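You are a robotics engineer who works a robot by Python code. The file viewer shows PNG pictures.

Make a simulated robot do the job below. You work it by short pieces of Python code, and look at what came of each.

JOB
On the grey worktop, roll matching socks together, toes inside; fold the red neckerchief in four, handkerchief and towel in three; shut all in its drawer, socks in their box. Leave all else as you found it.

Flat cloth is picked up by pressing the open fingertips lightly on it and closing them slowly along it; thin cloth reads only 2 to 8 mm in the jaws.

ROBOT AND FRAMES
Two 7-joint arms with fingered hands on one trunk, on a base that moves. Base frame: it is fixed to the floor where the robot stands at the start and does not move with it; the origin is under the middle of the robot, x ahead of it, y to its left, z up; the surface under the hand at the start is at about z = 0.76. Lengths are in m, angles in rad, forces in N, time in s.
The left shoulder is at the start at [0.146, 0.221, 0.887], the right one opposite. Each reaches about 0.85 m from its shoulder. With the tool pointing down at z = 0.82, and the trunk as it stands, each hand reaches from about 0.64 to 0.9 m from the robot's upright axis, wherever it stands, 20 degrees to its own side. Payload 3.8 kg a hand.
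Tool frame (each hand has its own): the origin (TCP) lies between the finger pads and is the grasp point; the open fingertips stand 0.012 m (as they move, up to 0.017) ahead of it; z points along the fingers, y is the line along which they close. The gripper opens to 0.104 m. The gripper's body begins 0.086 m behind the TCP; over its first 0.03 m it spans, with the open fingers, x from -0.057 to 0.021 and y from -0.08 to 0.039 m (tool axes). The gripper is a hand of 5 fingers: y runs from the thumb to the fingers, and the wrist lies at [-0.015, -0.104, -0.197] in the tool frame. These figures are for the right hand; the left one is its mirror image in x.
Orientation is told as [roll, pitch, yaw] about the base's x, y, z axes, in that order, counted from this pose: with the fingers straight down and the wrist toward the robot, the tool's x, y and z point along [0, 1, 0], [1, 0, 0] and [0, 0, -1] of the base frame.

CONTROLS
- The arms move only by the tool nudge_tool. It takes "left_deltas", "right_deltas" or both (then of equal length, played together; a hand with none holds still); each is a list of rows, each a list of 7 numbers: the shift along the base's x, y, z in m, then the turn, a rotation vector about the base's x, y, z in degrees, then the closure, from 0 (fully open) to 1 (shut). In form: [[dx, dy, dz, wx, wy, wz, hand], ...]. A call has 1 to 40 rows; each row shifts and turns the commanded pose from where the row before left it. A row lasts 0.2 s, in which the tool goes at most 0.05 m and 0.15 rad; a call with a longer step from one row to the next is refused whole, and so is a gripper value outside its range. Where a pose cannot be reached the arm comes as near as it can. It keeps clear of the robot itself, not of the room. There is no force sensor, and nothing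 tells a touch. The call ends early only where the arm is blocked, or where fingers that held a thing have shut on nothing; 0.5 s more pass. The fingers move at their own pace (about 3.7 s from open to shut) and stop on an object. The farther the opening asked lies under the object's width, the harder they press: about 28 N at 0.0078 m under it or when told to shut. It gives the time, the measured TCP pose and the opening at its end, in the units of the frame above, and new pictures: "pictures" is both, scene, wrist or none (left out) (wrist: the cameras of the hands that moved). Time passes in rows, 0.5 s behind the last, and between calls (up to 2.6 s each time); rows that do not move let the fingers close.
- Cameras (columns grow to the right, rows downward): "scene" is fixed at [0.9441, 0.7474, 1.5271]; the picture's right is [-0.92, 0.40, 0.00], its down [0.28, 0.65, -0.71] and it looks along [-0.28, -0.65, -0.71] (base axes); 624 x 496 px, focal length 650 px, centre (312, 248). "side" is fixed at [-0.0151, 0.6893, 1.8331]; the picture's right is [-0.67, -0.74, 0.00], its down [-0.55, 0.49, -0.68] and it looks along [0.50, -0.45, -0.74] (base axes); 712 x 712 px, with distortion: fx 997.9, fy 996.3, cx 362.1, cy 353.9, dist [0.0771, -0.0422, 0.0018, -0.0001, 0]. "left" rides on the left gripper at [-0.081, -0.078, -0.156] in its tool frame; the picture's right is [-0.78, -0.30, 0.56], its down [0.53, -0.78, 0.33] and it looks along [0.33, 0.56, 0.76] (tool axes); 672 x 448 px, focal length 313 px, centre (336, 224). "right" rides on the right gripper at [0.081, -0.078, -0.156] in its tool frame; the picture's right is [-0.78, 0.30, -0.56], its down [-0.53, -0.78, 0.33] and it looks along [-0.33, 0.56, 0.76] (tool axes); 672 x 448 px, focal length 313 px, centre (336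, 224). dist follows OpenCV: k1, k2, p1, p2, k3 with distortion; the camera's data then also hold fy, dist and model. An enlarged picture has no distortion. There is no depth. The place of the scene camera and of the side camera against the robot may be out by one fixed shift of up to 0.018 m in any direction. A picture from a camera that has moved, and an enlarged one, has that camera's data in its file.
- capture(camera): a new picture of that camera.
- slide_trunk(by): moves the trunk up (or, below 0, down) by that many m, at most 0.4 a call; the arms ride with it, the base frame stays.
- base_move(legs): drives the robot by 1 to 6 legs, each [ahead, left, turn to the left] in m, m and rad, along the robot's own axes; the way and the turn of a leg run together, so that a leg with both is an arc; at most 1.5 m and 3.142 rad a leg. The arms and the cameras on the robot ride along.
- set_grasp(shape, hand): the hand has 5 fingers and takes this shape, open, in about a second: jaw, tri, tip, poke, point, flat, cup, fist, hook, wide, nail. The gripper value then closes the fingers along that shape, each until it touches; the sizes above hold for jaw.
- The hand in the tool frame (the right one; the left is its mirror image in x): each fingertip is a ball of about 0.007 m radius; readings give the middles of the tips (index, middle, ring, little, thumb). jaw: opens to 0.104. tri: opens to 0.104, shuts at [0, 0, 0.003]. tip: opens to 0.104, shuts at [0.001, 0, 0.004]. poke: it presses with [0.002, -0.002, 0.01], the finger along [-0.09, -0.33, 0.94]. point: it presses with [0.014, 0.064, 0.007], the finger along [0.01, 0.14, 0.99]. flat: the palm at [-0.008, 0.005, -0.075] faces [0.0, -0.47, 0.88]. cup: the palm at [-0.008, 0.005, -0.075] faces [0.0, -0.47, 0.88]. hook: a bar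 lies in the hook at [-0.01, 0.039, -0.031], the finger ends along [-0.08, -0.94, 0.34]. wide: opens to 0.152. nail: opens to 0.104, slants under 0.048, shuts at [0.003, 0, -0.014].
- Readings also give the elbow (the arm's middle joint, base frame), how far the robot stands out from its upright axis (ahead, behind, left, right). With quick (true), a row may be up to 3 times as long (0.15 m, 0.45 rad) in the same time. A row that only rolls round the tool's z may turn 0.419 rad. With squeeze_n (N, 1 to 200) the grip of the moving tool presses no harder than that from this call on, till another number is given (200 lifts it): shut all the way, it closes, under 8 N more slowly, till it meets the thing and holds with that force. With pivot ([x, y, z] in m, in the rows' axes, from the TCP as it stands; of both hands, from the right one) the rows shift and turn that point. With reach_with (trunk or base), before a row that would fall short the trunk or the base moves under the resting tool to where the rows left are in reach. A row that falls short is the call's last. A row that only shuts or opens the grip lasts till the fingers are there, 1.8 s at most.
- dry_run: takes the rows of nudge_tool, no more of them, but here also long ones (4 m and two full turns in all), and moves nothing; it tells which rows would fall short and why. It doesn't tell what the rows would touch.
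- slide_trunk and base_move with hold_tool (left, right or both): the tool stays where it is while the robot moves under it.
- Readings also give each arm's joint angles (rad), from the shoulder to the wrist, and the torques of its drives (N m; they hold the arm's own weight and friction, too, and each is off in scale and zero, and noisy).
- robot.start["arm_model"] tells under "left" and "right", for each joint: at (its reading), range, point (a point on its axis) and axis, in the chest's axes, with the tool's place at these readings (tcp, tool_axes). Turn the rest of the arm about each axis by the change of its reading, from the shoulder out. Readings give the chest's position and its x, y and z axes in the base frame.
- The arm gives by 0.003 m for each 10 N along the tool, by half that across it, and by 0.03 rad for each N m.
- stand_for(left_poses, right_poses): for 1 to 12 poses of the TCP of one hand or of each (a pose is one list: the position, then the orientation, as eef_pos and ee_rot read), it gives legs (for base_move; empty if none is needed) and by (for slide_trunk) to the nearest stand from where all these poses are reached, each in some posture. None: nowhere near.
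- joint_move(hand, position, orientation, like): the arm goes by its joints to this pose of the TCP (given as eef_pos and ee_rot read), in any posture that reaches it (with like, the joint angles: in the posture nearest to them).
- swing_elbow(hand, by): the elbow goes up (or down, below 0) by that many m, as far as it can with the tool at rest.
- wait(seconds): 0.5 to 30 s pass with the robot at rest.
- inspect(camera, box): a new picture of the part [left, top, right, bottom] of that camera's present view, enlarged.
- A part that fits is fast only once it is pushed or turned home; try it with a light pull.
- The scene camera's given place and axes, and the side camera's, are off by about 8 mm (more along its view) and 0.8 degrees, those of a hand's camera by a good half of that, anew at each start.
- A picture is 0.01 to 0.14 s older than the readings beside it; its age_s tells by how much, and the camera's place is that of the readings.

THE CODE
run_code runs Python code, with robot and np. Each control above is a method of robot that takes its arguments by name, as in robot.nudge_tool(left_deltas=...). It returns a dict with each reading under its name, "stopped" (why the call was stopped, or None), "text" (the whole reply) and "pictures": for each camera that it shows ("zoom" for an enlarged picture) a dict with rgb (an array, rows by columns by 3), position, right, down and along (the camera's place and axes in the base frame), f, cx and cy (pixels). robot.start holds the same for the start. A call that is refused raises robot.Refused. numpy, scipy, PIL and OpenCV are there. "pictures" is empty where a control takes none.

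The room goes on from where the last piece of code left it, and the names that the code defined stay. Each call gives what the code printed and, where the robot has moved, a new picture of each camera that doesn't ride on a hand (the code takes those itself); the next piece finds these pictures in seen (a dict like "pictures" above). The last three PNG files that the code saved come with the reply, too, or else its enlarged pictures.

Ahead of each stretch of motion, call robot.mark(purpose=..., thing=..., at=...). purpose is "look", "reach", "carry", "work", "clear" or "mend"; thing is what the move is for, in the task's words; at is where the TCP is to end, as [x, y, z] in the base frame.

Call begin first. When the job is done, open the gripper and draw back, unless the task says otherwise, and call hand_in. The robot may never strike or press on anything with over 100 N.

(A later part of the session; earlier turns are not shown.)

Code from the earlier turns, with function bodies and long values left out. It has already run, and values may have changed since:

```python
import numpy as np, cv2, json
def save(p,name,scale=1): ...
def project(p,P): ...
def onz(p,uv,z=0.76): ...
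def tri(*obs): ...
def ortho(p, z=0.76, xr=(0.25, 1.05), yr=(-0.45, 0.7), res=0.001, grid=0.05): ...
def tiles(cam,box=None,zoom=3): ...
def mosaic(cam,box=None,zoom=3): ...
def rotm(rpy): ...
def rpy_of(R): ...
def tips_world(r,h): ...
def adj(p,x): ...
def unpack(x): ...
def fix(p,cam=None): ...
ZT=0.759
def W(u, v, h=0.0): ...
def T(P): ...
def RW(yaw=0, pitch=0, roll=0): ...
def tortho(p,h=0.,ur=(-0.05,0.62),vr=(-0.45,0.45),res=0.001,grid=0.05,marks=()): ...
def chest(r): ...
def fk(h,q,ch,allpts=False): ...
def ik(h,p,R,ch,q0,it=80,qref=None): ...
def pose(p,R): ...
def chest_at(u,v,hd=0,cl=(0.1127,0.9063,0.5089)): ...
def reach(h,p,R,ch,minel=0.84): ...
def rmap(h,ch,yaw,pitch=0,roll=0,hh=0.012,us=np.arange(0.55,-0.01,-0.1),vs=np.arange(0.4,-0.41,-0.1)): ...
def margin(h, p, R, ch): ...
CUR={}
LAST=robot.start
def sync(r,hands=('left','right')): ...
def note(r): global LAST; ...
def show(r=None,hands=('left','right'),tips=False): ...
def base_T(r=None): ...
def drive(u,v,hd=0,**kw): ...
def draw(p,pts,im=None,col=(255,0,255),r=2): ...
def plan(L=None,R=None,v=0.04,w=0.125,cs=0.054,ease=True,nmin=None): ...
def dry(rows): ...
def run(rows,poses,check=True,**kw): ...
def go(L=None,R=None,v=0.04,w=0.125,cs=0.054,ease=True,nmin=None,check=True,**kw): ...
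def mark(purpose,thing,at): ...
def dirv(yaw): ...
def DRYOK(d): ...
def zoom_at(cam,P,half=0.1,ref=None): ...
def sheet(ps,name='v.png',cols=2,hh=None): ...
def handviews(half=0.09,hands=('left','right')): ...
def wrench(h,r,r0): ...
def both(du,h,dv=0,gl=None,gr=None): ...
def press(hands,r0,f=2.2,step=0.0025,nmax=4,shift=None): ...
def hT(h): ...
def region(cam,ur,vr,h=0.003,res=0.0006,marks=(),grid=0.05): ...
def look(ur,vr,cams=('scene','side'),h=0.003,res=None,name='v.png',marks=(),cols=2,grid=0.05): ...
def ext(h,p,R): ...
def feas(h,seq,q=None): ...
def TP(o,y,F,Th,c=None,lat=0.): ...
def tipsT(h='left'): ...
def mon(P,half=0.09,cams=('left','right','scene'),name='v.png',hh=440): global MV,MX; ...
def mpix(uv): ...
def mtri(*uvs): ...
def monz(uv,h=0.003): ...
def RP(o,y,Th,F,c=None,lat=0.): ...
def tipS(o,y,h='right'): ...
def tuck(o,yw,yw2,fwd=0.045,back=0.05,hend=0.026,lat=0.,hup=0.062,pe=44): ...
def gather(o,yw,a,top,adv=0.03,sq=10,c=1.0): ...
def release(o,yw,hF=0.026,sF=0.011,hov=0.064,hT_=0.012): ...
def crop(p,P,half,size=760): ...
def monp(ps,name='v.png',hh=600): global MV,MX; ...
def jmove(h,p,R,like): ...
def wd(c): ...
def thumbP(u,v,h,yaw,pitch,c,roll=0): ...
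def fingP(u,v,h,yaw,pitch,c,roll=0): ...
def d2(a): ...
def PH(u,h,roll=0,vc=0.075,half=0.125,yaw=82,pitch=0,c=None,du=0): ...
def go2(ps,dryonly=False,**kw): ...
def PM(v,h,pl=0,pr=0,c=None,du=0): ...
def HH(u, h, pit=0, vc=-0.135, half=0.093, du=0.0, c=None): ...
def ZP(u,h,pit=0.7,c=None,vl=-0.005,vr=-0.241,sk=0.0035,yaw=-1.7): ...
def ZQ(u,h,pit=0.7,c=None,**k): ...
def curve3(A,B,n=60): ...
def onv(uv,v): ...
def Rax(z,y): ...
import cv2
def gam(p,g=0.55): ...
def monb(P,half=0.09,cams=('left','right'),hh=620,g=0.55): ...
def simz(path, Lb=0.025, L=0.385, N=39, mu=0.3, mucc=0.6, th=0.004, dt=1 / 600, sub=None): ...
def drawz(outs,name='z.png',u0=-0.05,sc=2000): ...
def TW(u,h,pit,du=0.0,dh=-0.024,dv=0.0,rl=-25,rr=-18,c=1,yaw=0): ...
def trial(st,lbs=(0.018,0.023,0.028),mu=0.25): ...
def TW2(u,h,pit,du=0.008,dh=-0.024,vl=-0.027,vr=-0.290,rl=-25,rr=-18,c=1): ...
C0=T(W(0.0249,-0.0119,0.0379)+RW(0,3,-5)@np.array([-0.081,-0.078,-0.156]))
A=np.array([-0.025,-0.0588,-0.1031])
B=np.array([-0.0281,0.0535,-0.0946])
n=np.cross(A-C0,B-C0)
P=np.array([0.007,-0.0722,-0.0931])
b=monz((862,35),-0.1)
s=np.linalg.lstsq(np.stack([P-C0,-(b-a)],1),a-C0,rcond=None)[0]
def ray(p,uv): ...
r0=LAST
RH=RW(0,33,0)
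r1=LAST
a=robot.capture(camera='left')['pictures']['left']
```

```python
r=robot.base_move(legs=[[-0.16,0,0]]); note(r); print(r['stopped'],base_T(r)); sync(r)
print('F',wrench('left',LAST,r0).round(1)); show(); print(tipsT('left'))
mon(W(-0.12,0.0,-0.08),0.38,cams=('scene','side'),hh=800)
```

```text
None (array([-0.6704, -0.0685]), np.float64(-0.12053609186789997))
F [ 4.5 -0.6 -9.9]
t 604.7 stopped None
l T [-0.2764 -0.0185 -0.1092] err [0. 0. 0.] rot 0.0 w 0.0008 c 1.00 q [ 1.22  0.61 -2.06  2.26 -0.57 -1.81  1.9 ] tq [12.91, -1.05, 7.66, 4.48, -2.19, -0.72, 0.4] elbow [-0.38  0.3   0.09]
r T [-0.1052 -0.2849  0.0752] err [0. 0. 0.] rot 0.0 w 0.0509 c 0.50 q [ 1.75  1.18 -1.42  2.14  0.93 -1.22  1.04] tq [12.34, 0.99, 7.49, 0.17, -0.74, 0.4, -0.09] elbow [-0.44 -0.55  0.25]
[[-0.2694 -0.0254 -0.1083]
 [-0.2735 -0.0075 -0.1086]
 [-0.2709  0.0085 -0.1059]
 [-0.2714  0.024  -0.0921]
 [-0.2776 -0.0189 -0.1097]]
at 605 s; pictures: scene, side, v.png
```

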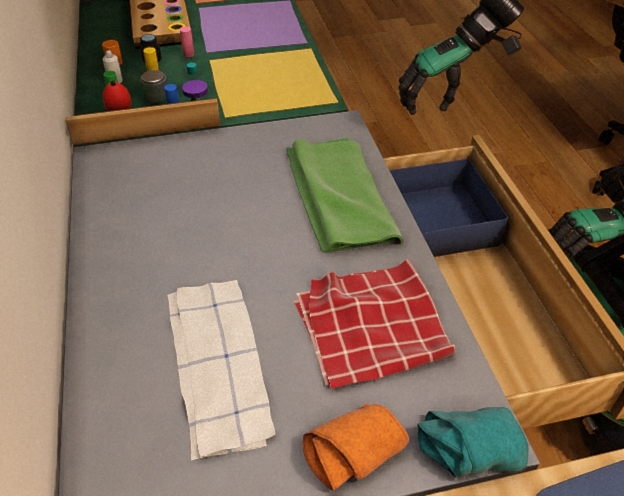

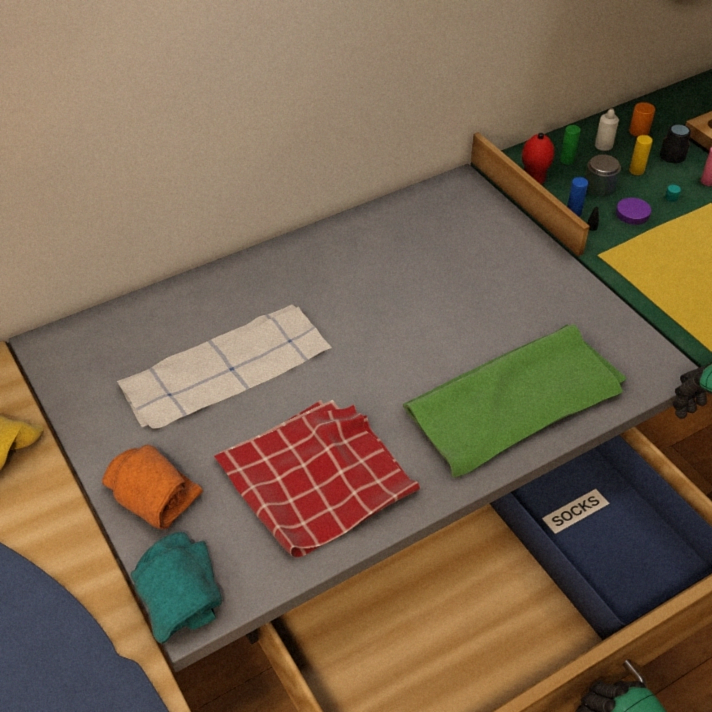

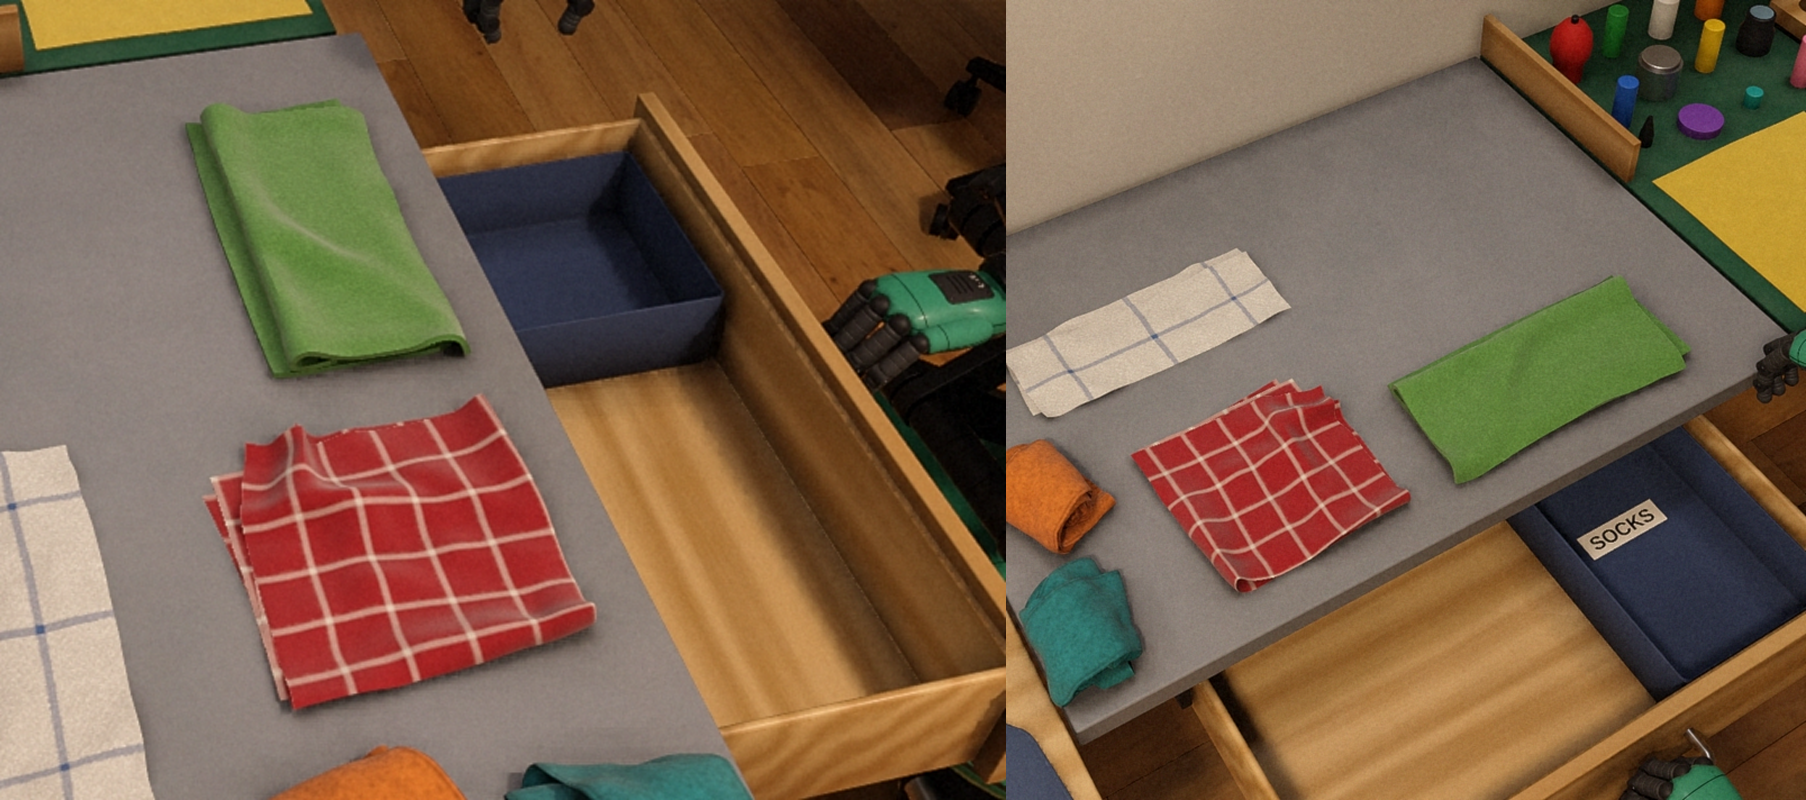

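```python
print('front top inner'); curve3([(1560,767),(1700,686)],[(638,97),(820,356),(1003,615)],300)
print('left wall top'); curve3([(1240,742),(1270,785)],[(720,730),(1003,670)],300)
print('right wall top'); curve3([(1740,462),(1790,510)],[(425,150),(638,118)],300)
print('box left top'); curve3([(1560,582),(1620,652)],[(515,332),(724,295)],300)
print('box right top'); curve3([(1720,480),(1780,545)],[(440,180),(628,152)],300)
for h in (-0.15,-0.16): print(h,[monz(p,h).round(3) for p in [(718,358),(548,388),(915,680),(1232,700),(1590,575),(1685,680)]])
def look2(ur,vr,h,name='v3.png'): look(ur,vr,cams=('scene','side'),h=h,name=name)
look2((-0.32,0.12),(-0.35,0.35),-0.155)
a=robot.capture(camera='right')['pictures']['right']; save(gam(a,0.7),'s1.png',2)
```

```text
front top inner
(1560, 767) [-0.2273  0.0752 -0.0339] 0.0002 178
(1700, 686) [-0.2315 -0.0804 -0.0392] 0.0003 100
left wall top
(1240, 742) [-0.0619  0.2961 -0.0406] 0.0 68
(1270, 785) [-0.1054  0.2913 -0.0499] 0.0 129
right wall top
(1740, 462) [-0.068  -0.2793 -0.0313] 0.0 75
(1790, 510) [-0.1367 -0.2817 -0.033 ] 0.0 180
box left top
(1560, 582) [-0.0971 -0.0213 -0.0003] 0.0 177
(1620, 652) [-0.1746 -0.0323 -0.0147] 0.0029 299
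box right top
(1720, 480) [-0.0662 -0.2591 -0.0496] 0.0 67
(1780, 545) [-0.1578 -0.2512 -0.0434] 0.0 235
-0.15 [array([-0.229, -0.096, -0.15 ]), array([-0.077, -0.096, -0.15 ]), array([-0.222,  0.232, -0.15 ]), array([ 0.029,  0.261, -0.15 ]), array([-0.043, -0.127, -0.15 ]), array([-0.186, -0.131, -0.15 ])]
-0.16 [array([-0.235, -0.105, -0.16 ]), array([-0.082, -0.104, -0.16 ]), array([-0.229,  0.226, -0.16 ]), array([ 0.033,  0.259, -0.16 ]), array([-0.039, -0.132, -0.16 ]), array([-0.183, -0.136, -0.16 ])]
at 605 s; pictures: v3.png, s1.png
```

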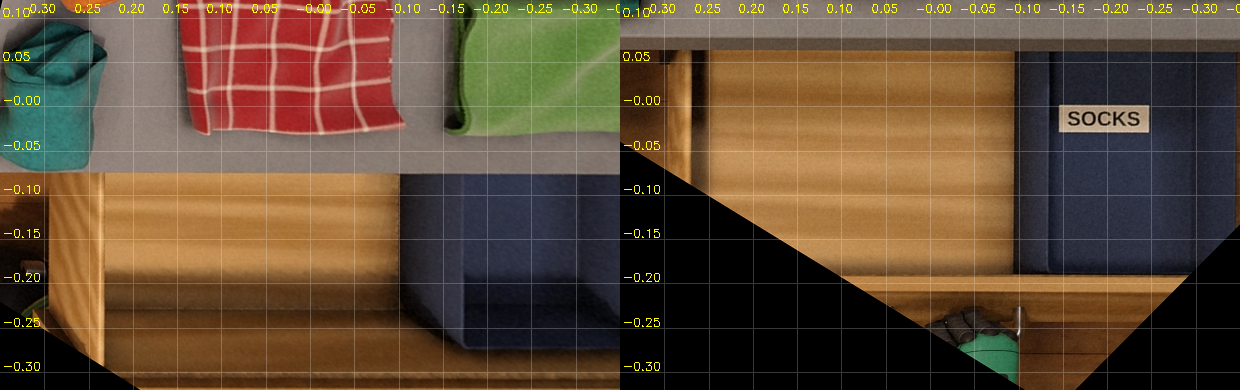

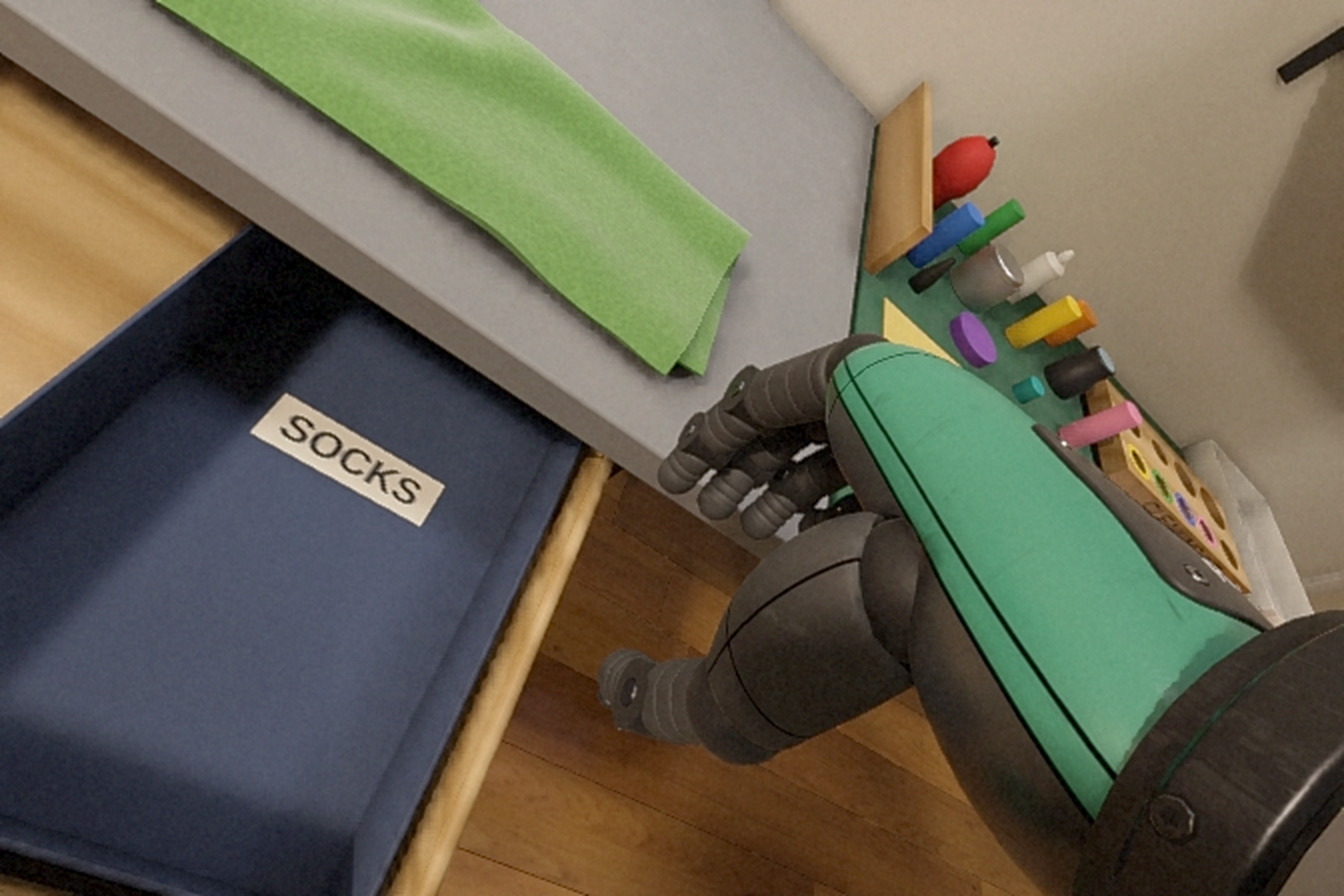

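```python
z=fix(robot.inspect(camera='scene',box=[474,0,624,260])['pictures']['zoom'],'scene'); save(gam(z,0.6),'s1.png')
sc=fix(robot.capture(camera='scene')['pictures']['scene'],'scene')
for uv in [(606,138),(596,190),(620,20)]: print(uv,T(onz(sc,uv,0.01)).round(3))
print(base_T(LAST),LAST['stands out'])
for k in ('left','right'):
    try: print(k,robot.start['pictures'][k]['along'])
    except Exception as e: print(e)
```

```text
(606, 138) [-1.278 -1.101 -0.749]
(596, 190) [-1.065 -0.816 -0.749]
(620, 20) [-1.915 -2.021 -0.749]
(array([-0.6704, -0.0685]), np.float64(-0.12053609186789997)) [0.63, 0.37, 0.43, 0.55]
left [ 0.5473  0.3397 -0.7648]
right [ 0.5538 -0.3304 -0.7643]
at 605 s; pictures: s1.png
```

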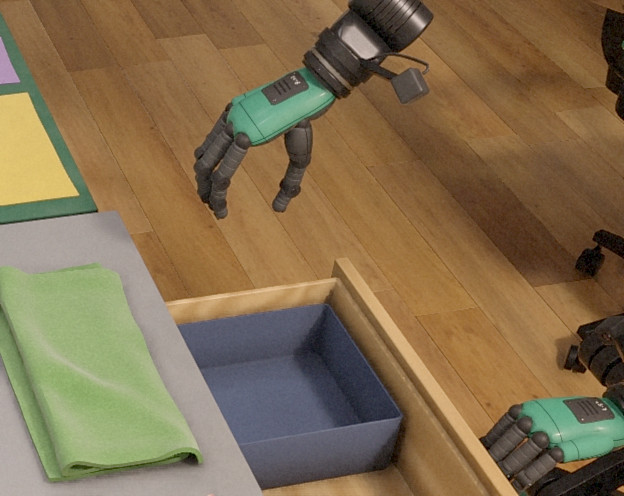

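```python
r=robot.base_move(legs=[[-0.12,0,0]],hold_tool='left'); note(r); print(r['stopped'],base_T(r)); sync(r)
show(hands=('left',)); rr=LAST
CUR['left'][2]=1.0
for ue in (-0.31,-0.335,-0.36,-0.385,-0.405):
    go(L=[(W(ue,-0.0185,-0.108),RH,1.0)],v=0.013,ease=False)
    e=T(np.array(LAST['left_eef_pos'])); print(ue,e.round(4),wrench('left',LAST,rr).round(1),LAST['left_grip_width'])
    if e[0]-ue>0.0065: break
mon(W(-0.15,0.0,-0.08),0.38,cams=('scene','side'),hh=800)
```

```text
None (array([-0.785 , -0.0659]), np.float64(-0.3497192099202295))
t 607.8 stopped None
l T [-0.2753 -0.0185 -0.1102] err [0. 0. 0.] rot 0.0 w 0.0008 c 1.00 q [ 1.35  0.62 -1.92  2.03 -0.36 -1.49  1.89] tq [13.9, -0.94, 7.3, 2.62, -1.26, -0.58, 0.29] elbow [-0.48  0.3   0.12]
-0.31 [-0.3056 -0.0186 -0.1101] [ 9.5 -2.4 -3.5] 0.0008
-0.335 [-0.3305 -0.0185 -0.1103] [ 9.9 -2.8 -3.4] 0.0008
-0.36 [-0.3559 -0.0184 -0.1104] [11.3 -3.6 -4.7] 0.0008
-0.385 [-0.3807 -0.0183 -0.1104] [13.9 -3.6 -4.5] 0.0008
-0.405 [-0.3961 -0.0182 -0.1107] [21.3 -3.8 -4.8] 0.0008
at 612 s; pictures: scene, side, v.png
```

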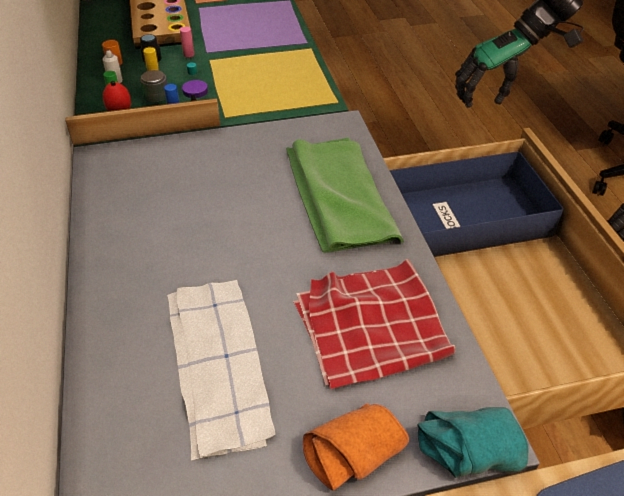

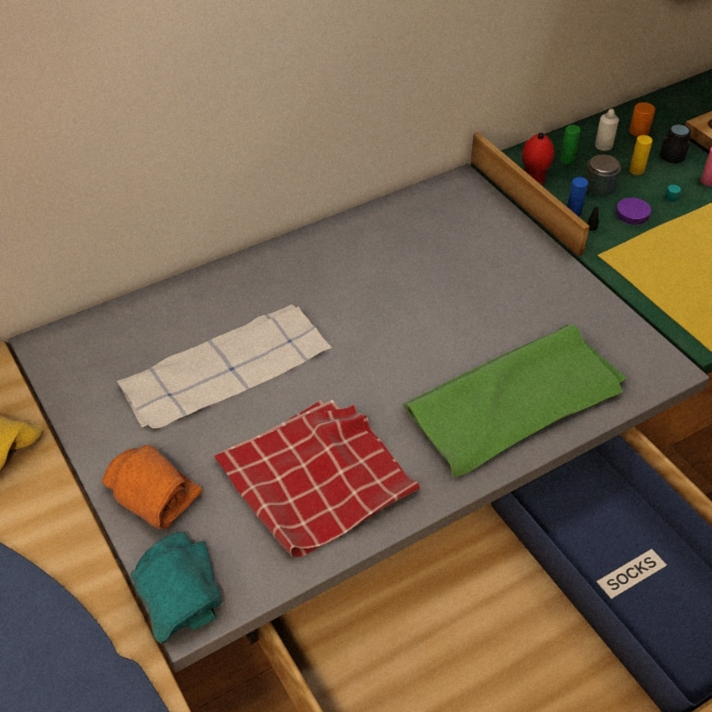

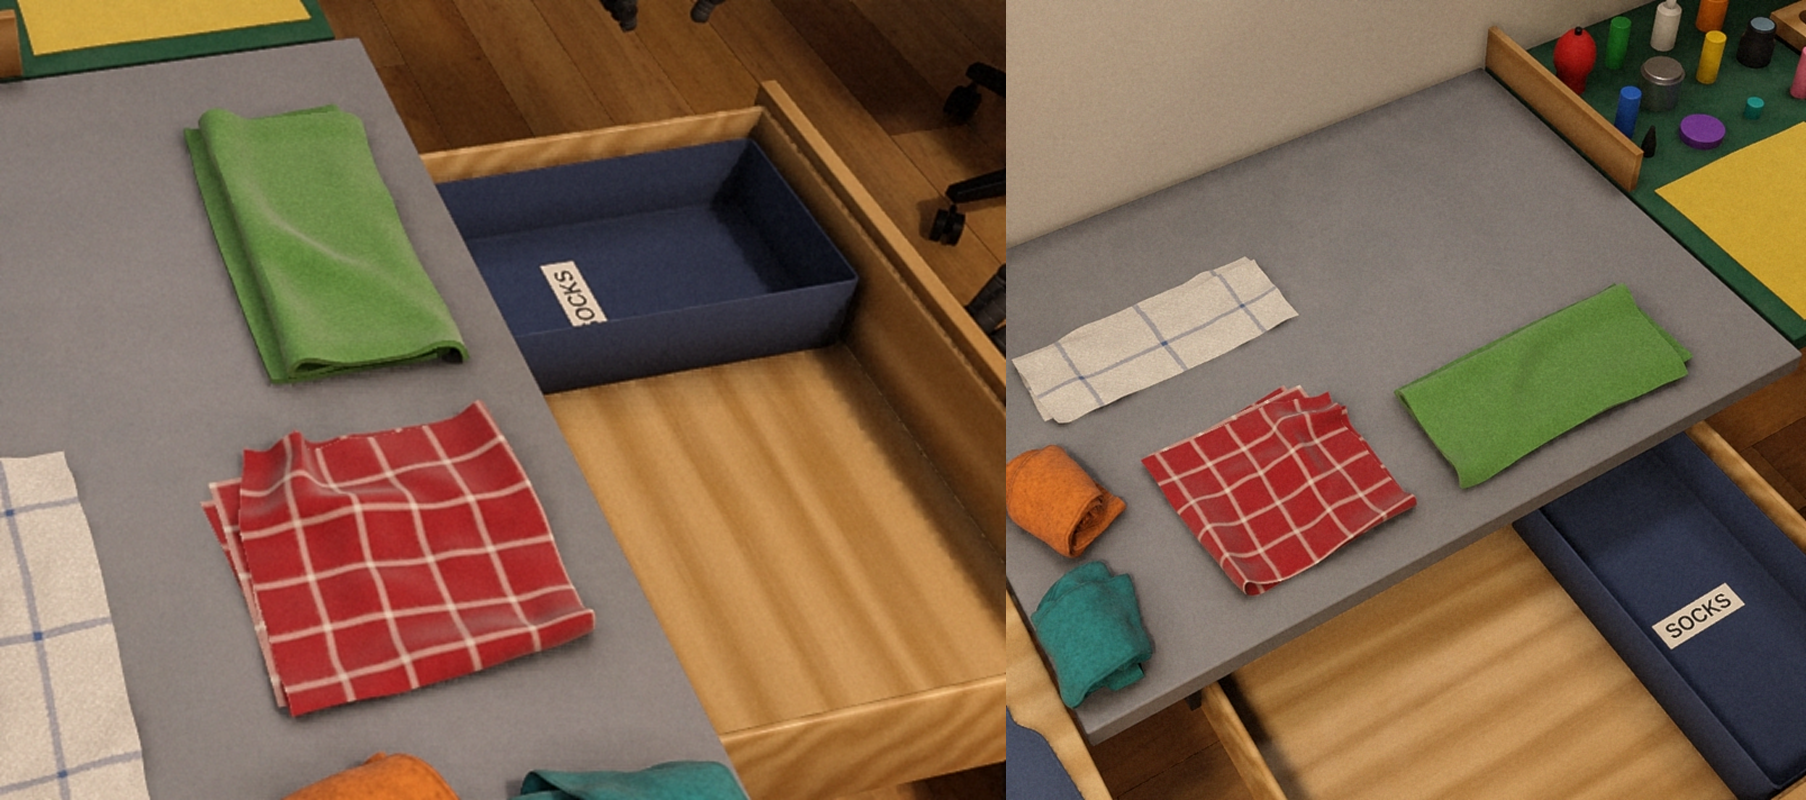

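```python
a=robot.capture(camera='right')['pictures']['right']; save(gam(a,0.6),'s1.png',2); RC0=fix(a,'right')
ex=[(W(-0.396,-0.0185,-0.107),RH,0.9),(W(-0.398,-0.0185,-0.104),RH,0.72),(W(-0.403,-0.0185,-0.075),RW(0,30,0),0.72),(W(-0.408,-0.04,-0.02),RW(10,14,0),0.72),(W(-0.36,-0.05,0.03),RW(10,5,0),0.6),(W(-0.22,-0.10,0.07),RW(0,12,0),0.2)]
rows,poses=plan(ex,None); d=dry(rows); print(len(rows['left']),DRYOK(d),d['text'][:400])
```

```text
20 True every row is in reach
left fingertips at the last pose, as now bent (base frame): [[0.226, 0.02, 0.827], [0.223, 0.035, 0.828], [0.229, 0.052, 0.83], [0.239, 0.066, 0.844], [0.219, 0.025, 0.83]]
at 612 s; pictures: scene, side, s1.png
```

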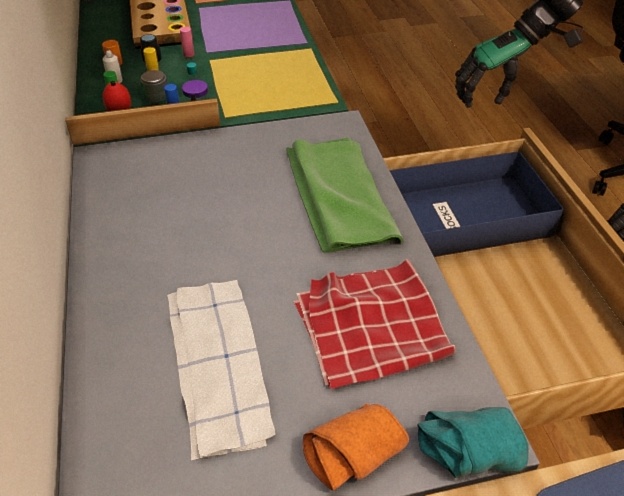

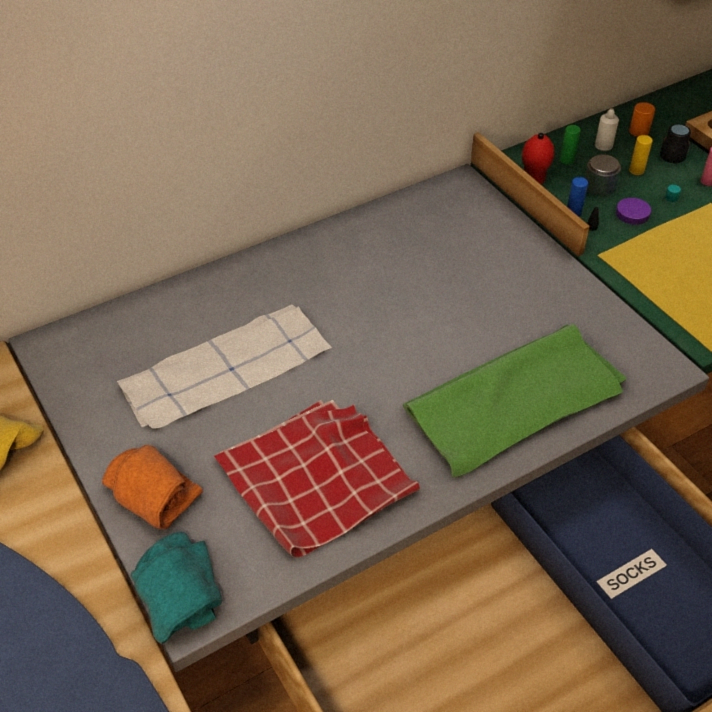

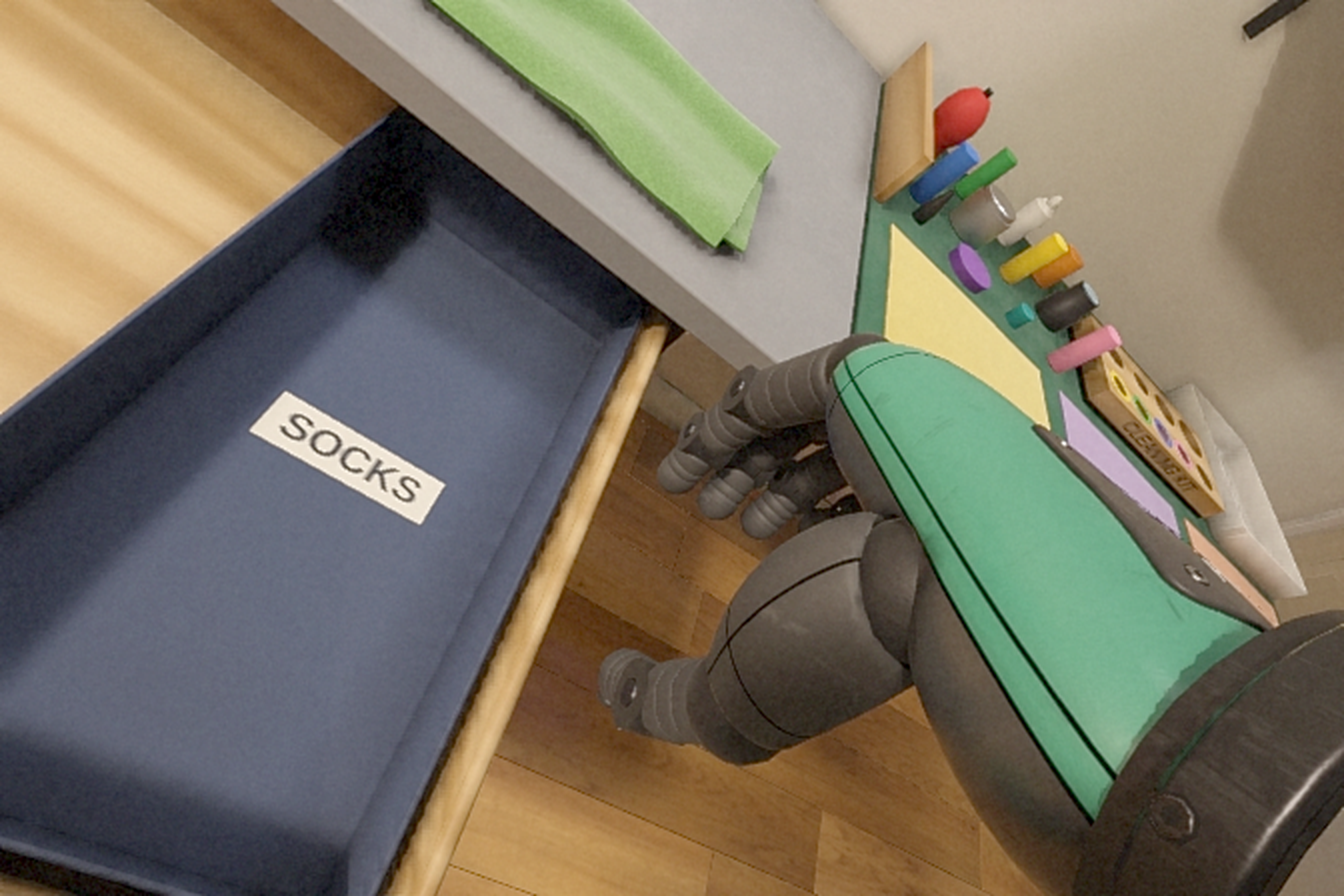

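```python
print('back wall',[T(onz(RC0,(x/2,y/2),ZT-0.15)).round(3) for x,y in [(135,3),(240,72),(340,138)]])
for uv,q in [((1728,584),(444,483)),((1652,627),(286,392)),((1667,648),(250,432))]:
    X,e=tri(mpix(uv),(RC0,(q[0]/2,q[1]/2))); print('label',T(X).round(4),e)
best=[]
for uvs,line in [((700,309),[(0,412),(398,108)])]:
    res=[tri(mpix(uvs),(RC0,((line[0][0]*(1-t)+line[1][0]*t)/2,(line[0][1]*(1-t)+line[1][1]*t)/2))) for t in np.linspace(-0.6,1,200)]
    k=np.argmin([max(r[1]) for r in res]); print('box left top',T(res[k][0]).round(4),res[k][1])
mark('clear','drawer handle',W(-0.22,-0.06,0.07))
ex[-1]=(W(-0.22,-0.075,0.07),RW(0,12,0),0.2)
go(L=ex[:2],v=0.02,cs=0.06); go(L=ex[2:],v=0.035)
r=drive(-0.68,0.0,0); show()
```

```text
back wall [array([ 0.064,  0.083, -0.15 ]), array([ 0.07,  0.02, -0.15]), array([ 0.076, -0.048, -0.15 ])]
label [-0.129  -0.2338 -0.1316] [0.0008, 0.0008]
label [-0.1246 -0.1361 -0.1389] [0.0, 0.0]
label [-0.1511 -0.1355 -0.1441] [0.0017, 0.0017]
box left top [-0.1909 -0.0853 -0.0703] [0.0002, 0.0002]
leg [0.105 0.067 0.   ] base (array([-0.6866, -0.0016]), np.float64(-0.4070149894333118)) None
t 619.6 stopped None
l T [-0.1144 -0.009   0.0698] err [0. 0. 0.] rot 0.0 w 0.084 c 0.20 q [ 0.92  0.05 -0.71  1.96 -0.12 -1.74  0.68] tq [14.17, -3.53, 3.13, 2.7, -0.52, 0.61, 0.11] elbow [-0.4   0.22  0.03]
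r T [-0.1199 -0.2183  0.0755] err [0. 0. 0.] rot 0.0 w 0.0509 c 0.50 q [ 1.75  1.18 -1.42  2.14  0.93 -1.22  1.04] tq [12.45, 1.36, 7.65, 0.1, -0.75, 0.3, -0.1] elbow [-0.46 -0.48  0.25]
at 620 s; pictures: scene, side
```

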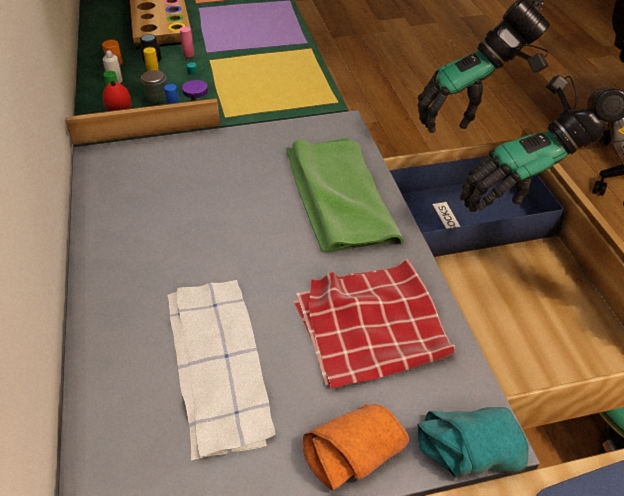

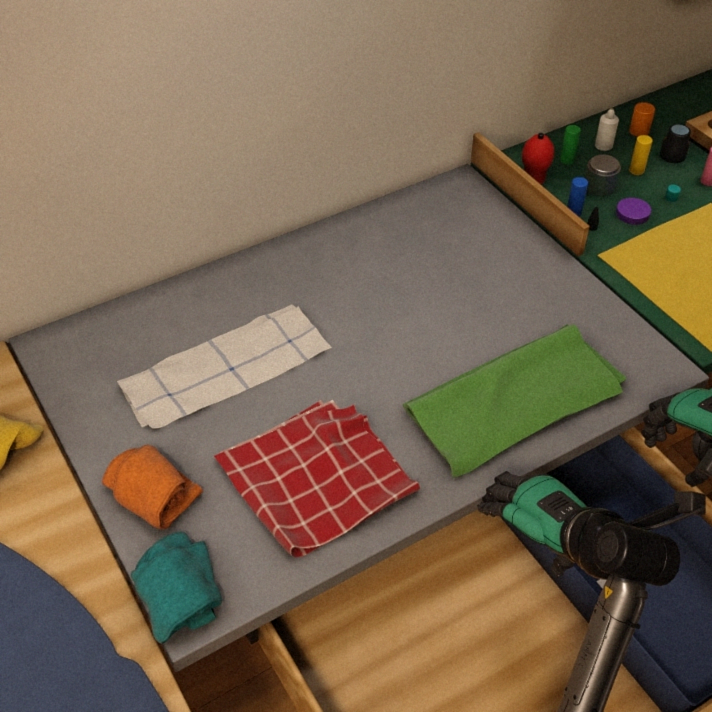

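```python
mark('reach','towel',W(0.03,-0.255,0.0))
r=robot.swing_elbow(hand='left',by=0.23); note(r); show()
look((-0.05,0.30),(-0.35,0.30),cams=('scene','side'),h=0.008,name='v3.png')
look((-0.05,0.25),(-0.35,0.05),cams=('left','right'),h=0.008,name='v4.png')
```

```text
t 621.6 stopped None
l T [-0.1146 -0.0094  0.0701] err [-0.3 -0.3  0.3] rot 0.3 w 0.084 c 0.20 q [ 1.87  0.48 -1.62  1.96  0.69 -1.47  1.55] tq [15.7, -0.07, 9.0, -1.01, -0.7, -0.11, 0.05] elbow [-0.32  0.33  0.26]
r T [-0.1204 -0.2184  0.0758] err [-0.5  0.   0.3] rot 0.1 w 0.0509 c 0.50 q [ 1.75  1.18 -1.42  2.14  0.92 -1.21  1.05] tq [12.2, 1.01, 7.45, 0.3, -0.78, 0.35, -0.09] elbow [-0.46 -0.48  0.25]
at 622 s; pictures: scene, side, v3.png, v4.png
```

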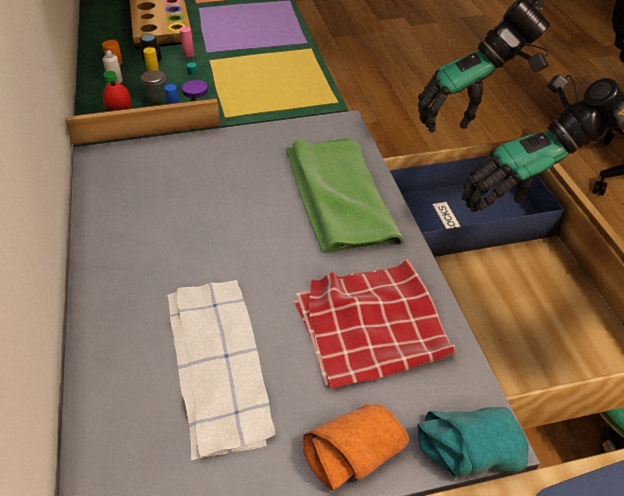

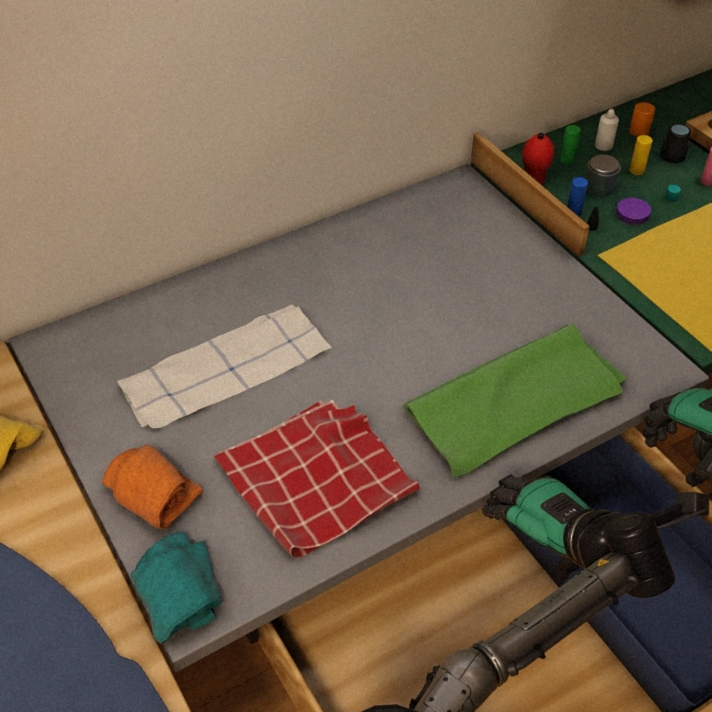

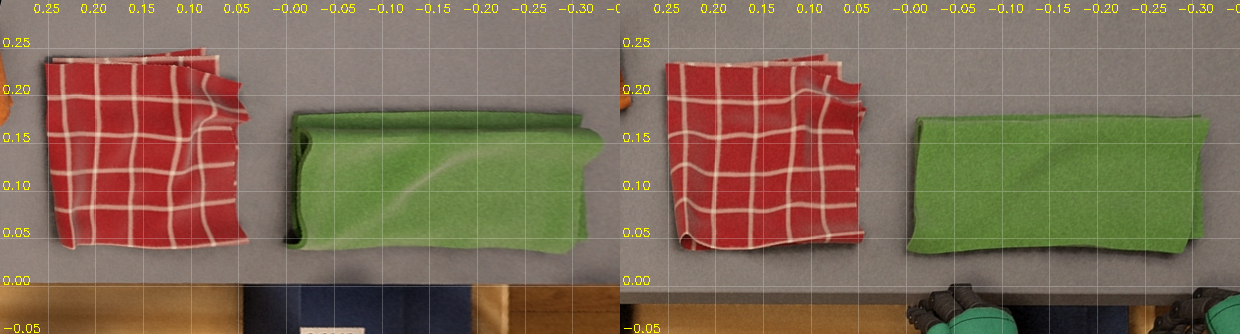

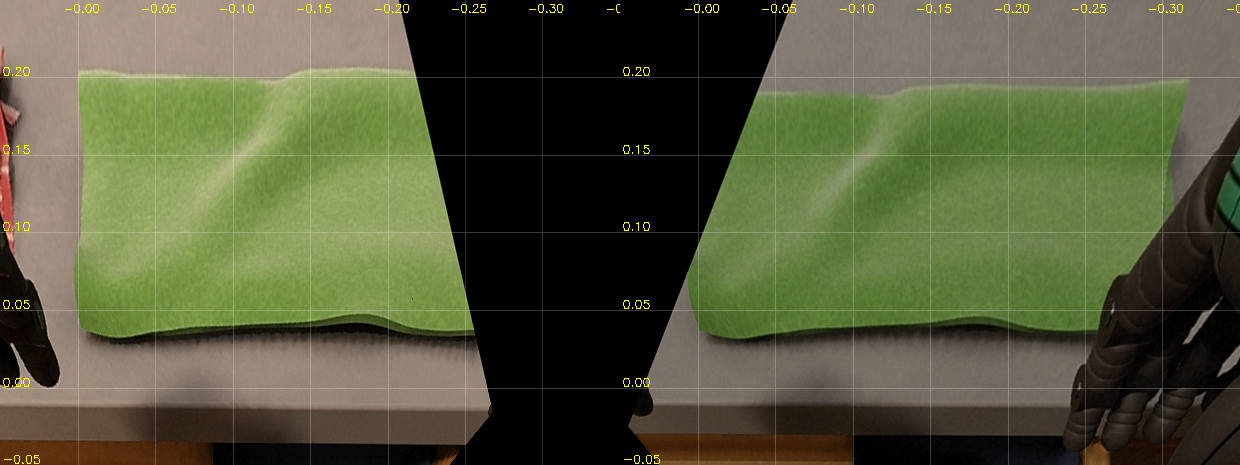

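```python
def FP(u,h,pit,c,vl=-0.04,vr=-0.255,rl=-3,rr=3,dhr=0,dur=0):
    return (fingP(u,vl,h,0,pit,c,rl),fingP(u+dur,vr,h+dhr,0,pit,c,rr))
ps=[FP(0.06,0.07,15,0.05),FP(0.084,0.032,15,0.0)]
seq=ps+[FP(0.084,0.016,15,0.0),FP(0.04,0.016,45,0.18),FP(-0.001,0.016,55,0.47),FP(-0.001,0.016,50,1.0)]
go2(seq,dryonly=True)
go2(ps); r0=LAST; show()
go2([FP(0.084,0.019,15,0.0)],v=0.012)
for h in ('left','right'): print(h,wrench(h,LAST,r0).round(1),tipsT(h)[:2].round(4))
r=press(('left','right'),r0,f=2.2,step=0.002,nmax=4)
for h in ('left','right'): print(h,wrench(h,LAST,r0).round(1),tipsT(h).round(4))
handviews(0.09); 
monb(W(0.05,-0.15,0.01),0.2,cams=('scene','side'),hh=700,g=0.8)
```

```text
31 True 
t 624.4 stopped None
l T [ 0.0255 -0.0403  0.0208] err [-0.5 -0.4  0.2] rot 0.3 w 0.0965 c 0.00 q [ 1.77  0.25 -1.65  1.33  0.61 -1.08  1.39] tq [19.4, -0.45, 8.08, -0.5, -0.74, 0.1, 0.14] elbow [-0.3   0.26  0.23]
r T [ 0.0256 -0.2552  0.0205] err [-0.4  0.  -0.1] rot 0.3 w 0.103 c 0.00 q [ 1.62  0.97 -1.45  1.6   0.77 -0.77  0.94] tq [15.5, 2.13, 8.13, 1.19, -0.7, 0.53, -0.05] elbow [-0.41 -0.45  0.22]
left [0. 0. 1.] [[ 0.083  -0.0457  0.0215]
 [ 0.0846 -0.0289  0.0202]]
right [0.4 0.2 0.2] [[ 0.0804 -0.2493  0.0203]
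 [ 0.0835 -0.2659  0.0186]]
{'left': (np.float64(0.0056), 0.0064, np.float64(2.1)), 'right': (np.float64(0.0056), 0.0063, np.float64(0.9))}
{'left': (np.float64(0.0036), 0.0051, np.float64(3.2)), 'right': (np.float64(0.0036), 0.0047, np.float64(1.8))}
{'right': (np.float64(0.0016), 0.0033, np.float64(2.0))}
{'right': (np.float64(-0.0004), 0.002, np.float64(3.2))}
left [0.3 0.6 3.3] [[ 0.0797 -0.046   0.0166]
 [ 0.0842 -0.0289  0.0176]
 [ 0.0829 -0.0121  0.0201]
 [ 0.0748  0.0041  0.0351]
 [-0.0317 -0.0395 -0.012 ]]
right [ 1.1 -0.   3.2] [[ 0.0834 -0.2486  0.0165]
 [ 0.0838 -0.2662  0.0148]
 [ 0.0838 -0.2823  0.0168]
 [ 0.0757 -0.2994  0.0332]
 [-0.0321 -0.256  -0.0166]]
at 629 s; pictures: scene, side, v.png
```

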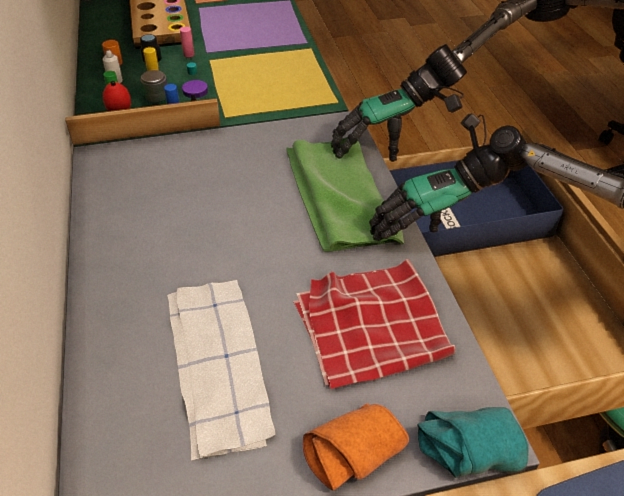

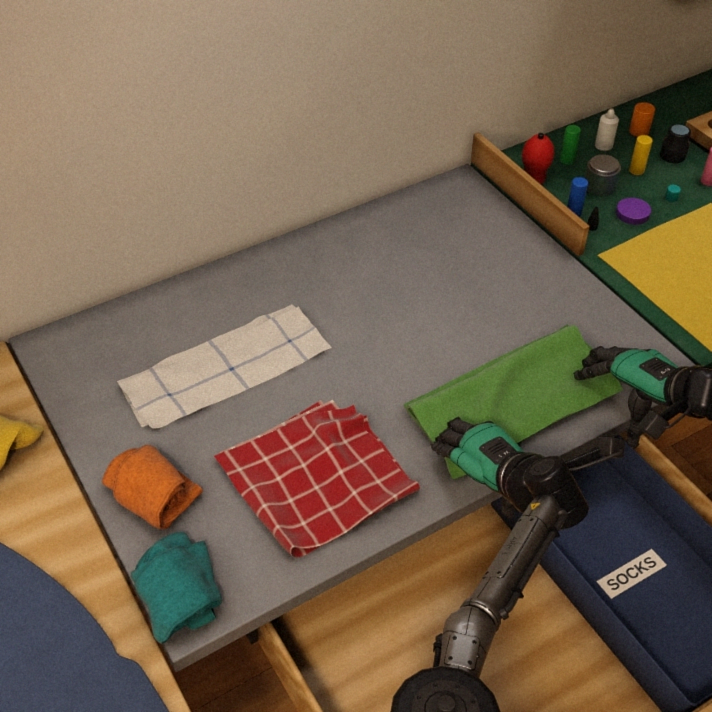

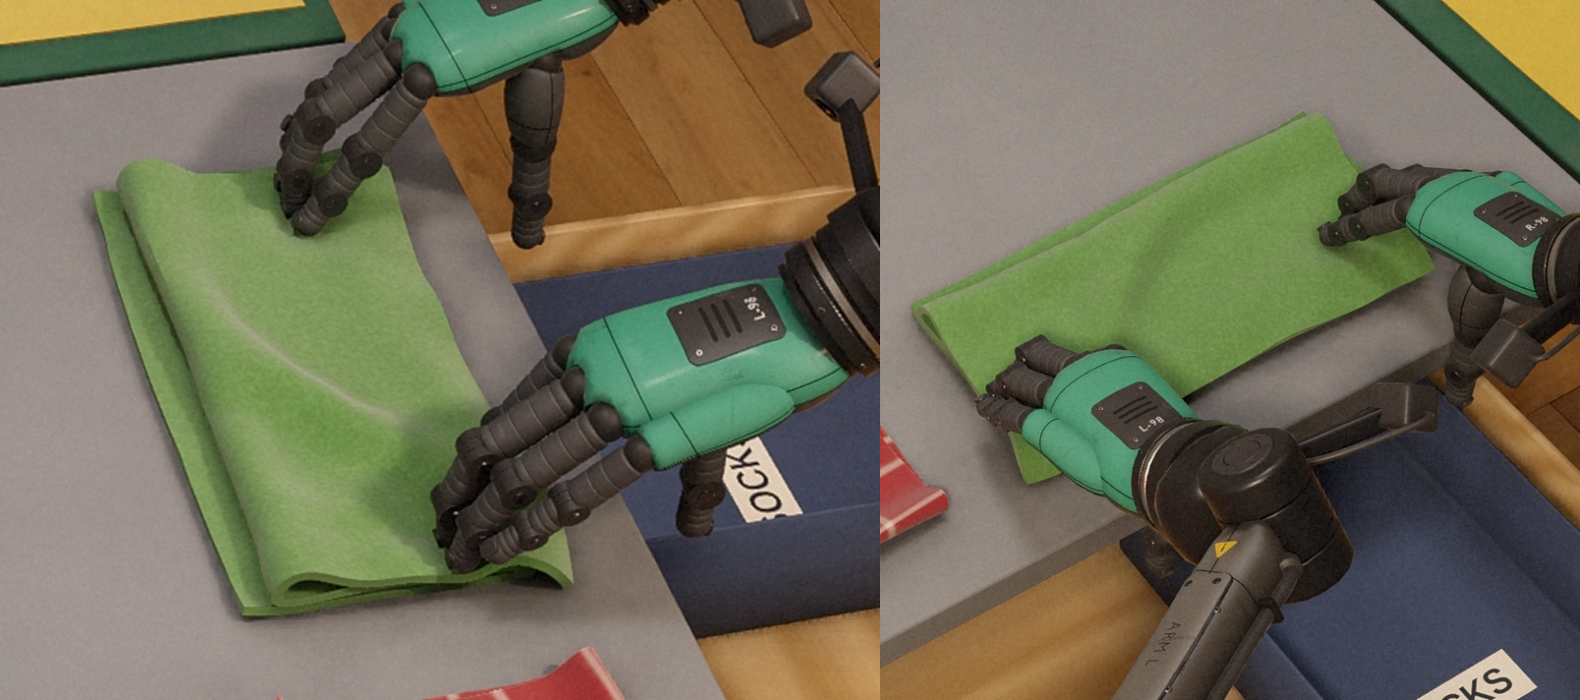

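```python
def tipspath(poses,h):
    P,R,c=poses[h]
    f=np.array([T(p+r@[0,wd(k)/2+0.007,0.004]) for p,r,k in zip(P,R,c)]); t=np.array([T(p+r@[0,-wd(k)/2-0.008,0.003]) for p,r,k in zip(P,R,c)])
    return np.concatenate([f[:,[0,2]],t[:,[0,2]]],1).round(4)
ps=[FP(0.066,0.0145,27,0.04,dhr=-0.003),FP(0.044,0.0145,40,0.16,dhr=-0.003),FP(0.02,0.0145,50,0.32,dhr=-0.003),FP(0.001,0.0145,54,0.45,dhr=-0.003)]
rows,poses=plan([p[0] for p in ps],[p[1] for p in ps],v=0.015,w=0.07,cs=0.04); print(tipspath(poses,'left')); print(DRYOK(dry(rows)))
mark('carry','towel',W(-0.05,-0.02,-0.12))
go2(ps,v=0.015,w=0.07,cs=0.04); show()
for h in ('left','right'): print(h,wrench(h,LAST,r0).round(1),tipsT(h).round(4))
a=zoom_at('left',W(-0.015,-0.05,0),0.08); b=zoom_at('right',W(-0.015,-0.25,0),0.08); sheet([gam(a,0.7),gam(b,0.7)],'v4.png',cols=2,hh=600)
monb(W(0.02,-0.15,0.0),0.2,cams=('scene','side'),hh=700,g=0.8)
```

```text
[[ 0.084   0.015  -0.0312 -0.0148]
 [ 0.0811  0.0147 -0.0324 -0.0188]
 [ 0.0753  0.0143 -0.0345 -0.0263]
 [ 0.0695  0.0143 -0.0361 -0.0331]
 [ 0.0634  0.0144 -0.0367 -0.0388]
 [ 0.0568  0.014  -0.0363 -0.0439]
 [ 0.0503  0.0138 -0.0357 -0.048 ]
 [ 0.0438  0.0145 -0.0351 -0.0505]
 [ 0.038   0.0147 -0.0351 -0.0509]
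 [ 0.0323  0.0148 -0.0352 -0.051 ]
 [ 0.0266  0.0147 -0.0353 -0.0509]
 [ 0.0207  0.0145 -0.0358 -0.0506]
 [ 0.0153  0.014  -0.0372 -0.0493]
 [ 0.0097  0.014  -0.039  -0.0472]
 [ 0.0039  0.0143 -0.0411 -0.0447]
 [ 0.001   0.0145 -0.0422 -0.0433]]
True
t 635.0 stopped None
l T [-0.0241 -0.0402 -0.0106] err [-1.  -0.3  1.4] rot 0.2 w 0.06 c 0.45 q [ 1.57  0.28 -1.92  1.57 -0.43 -1.4   2.03] tq [14.72, -1.57, 6.19, 0.0, -0.37, -0.36, 0.08] elbow [-0.32  0.27  0.16]
r T [-0.0237 -0.2553 -0.0137] err [-0.6  0.   1.3] rot 0.3 w 0.0566 c 0.45 q [ 0.96  1.08 -1.2   1.82 -0.92 -0.77  2.11] tq [10.76, 6.74, 5.93, 2.86, -0.45, -0.33, -0.14] elbow [-0.49 -0.47  0.14]
left [ 6.9 -3.1  1.6] [[ 0.0012 -0.0468  0.0185]
 [ 0.0033 -0.0294  0.0195]
 [-0.0022 -0.0134  0.0179]
 [-0.0107  0.0038  0.0254]
 [-0.0425 -0.0404 -0.0419]]
right [25.6  6.9 -4.8] [[ 0.0007 -0.2493  0.0129]
 [ 0.0021 -0.2667  0.014 ]
 [-0.0008 -0.2836  0.0148]
 [-0.0097 -0.2974  0.022 ]
 [-0.0421 -0.2555 -0.044 ]]
at 635 s; pictures: scene, side, v4.png, v.png
```

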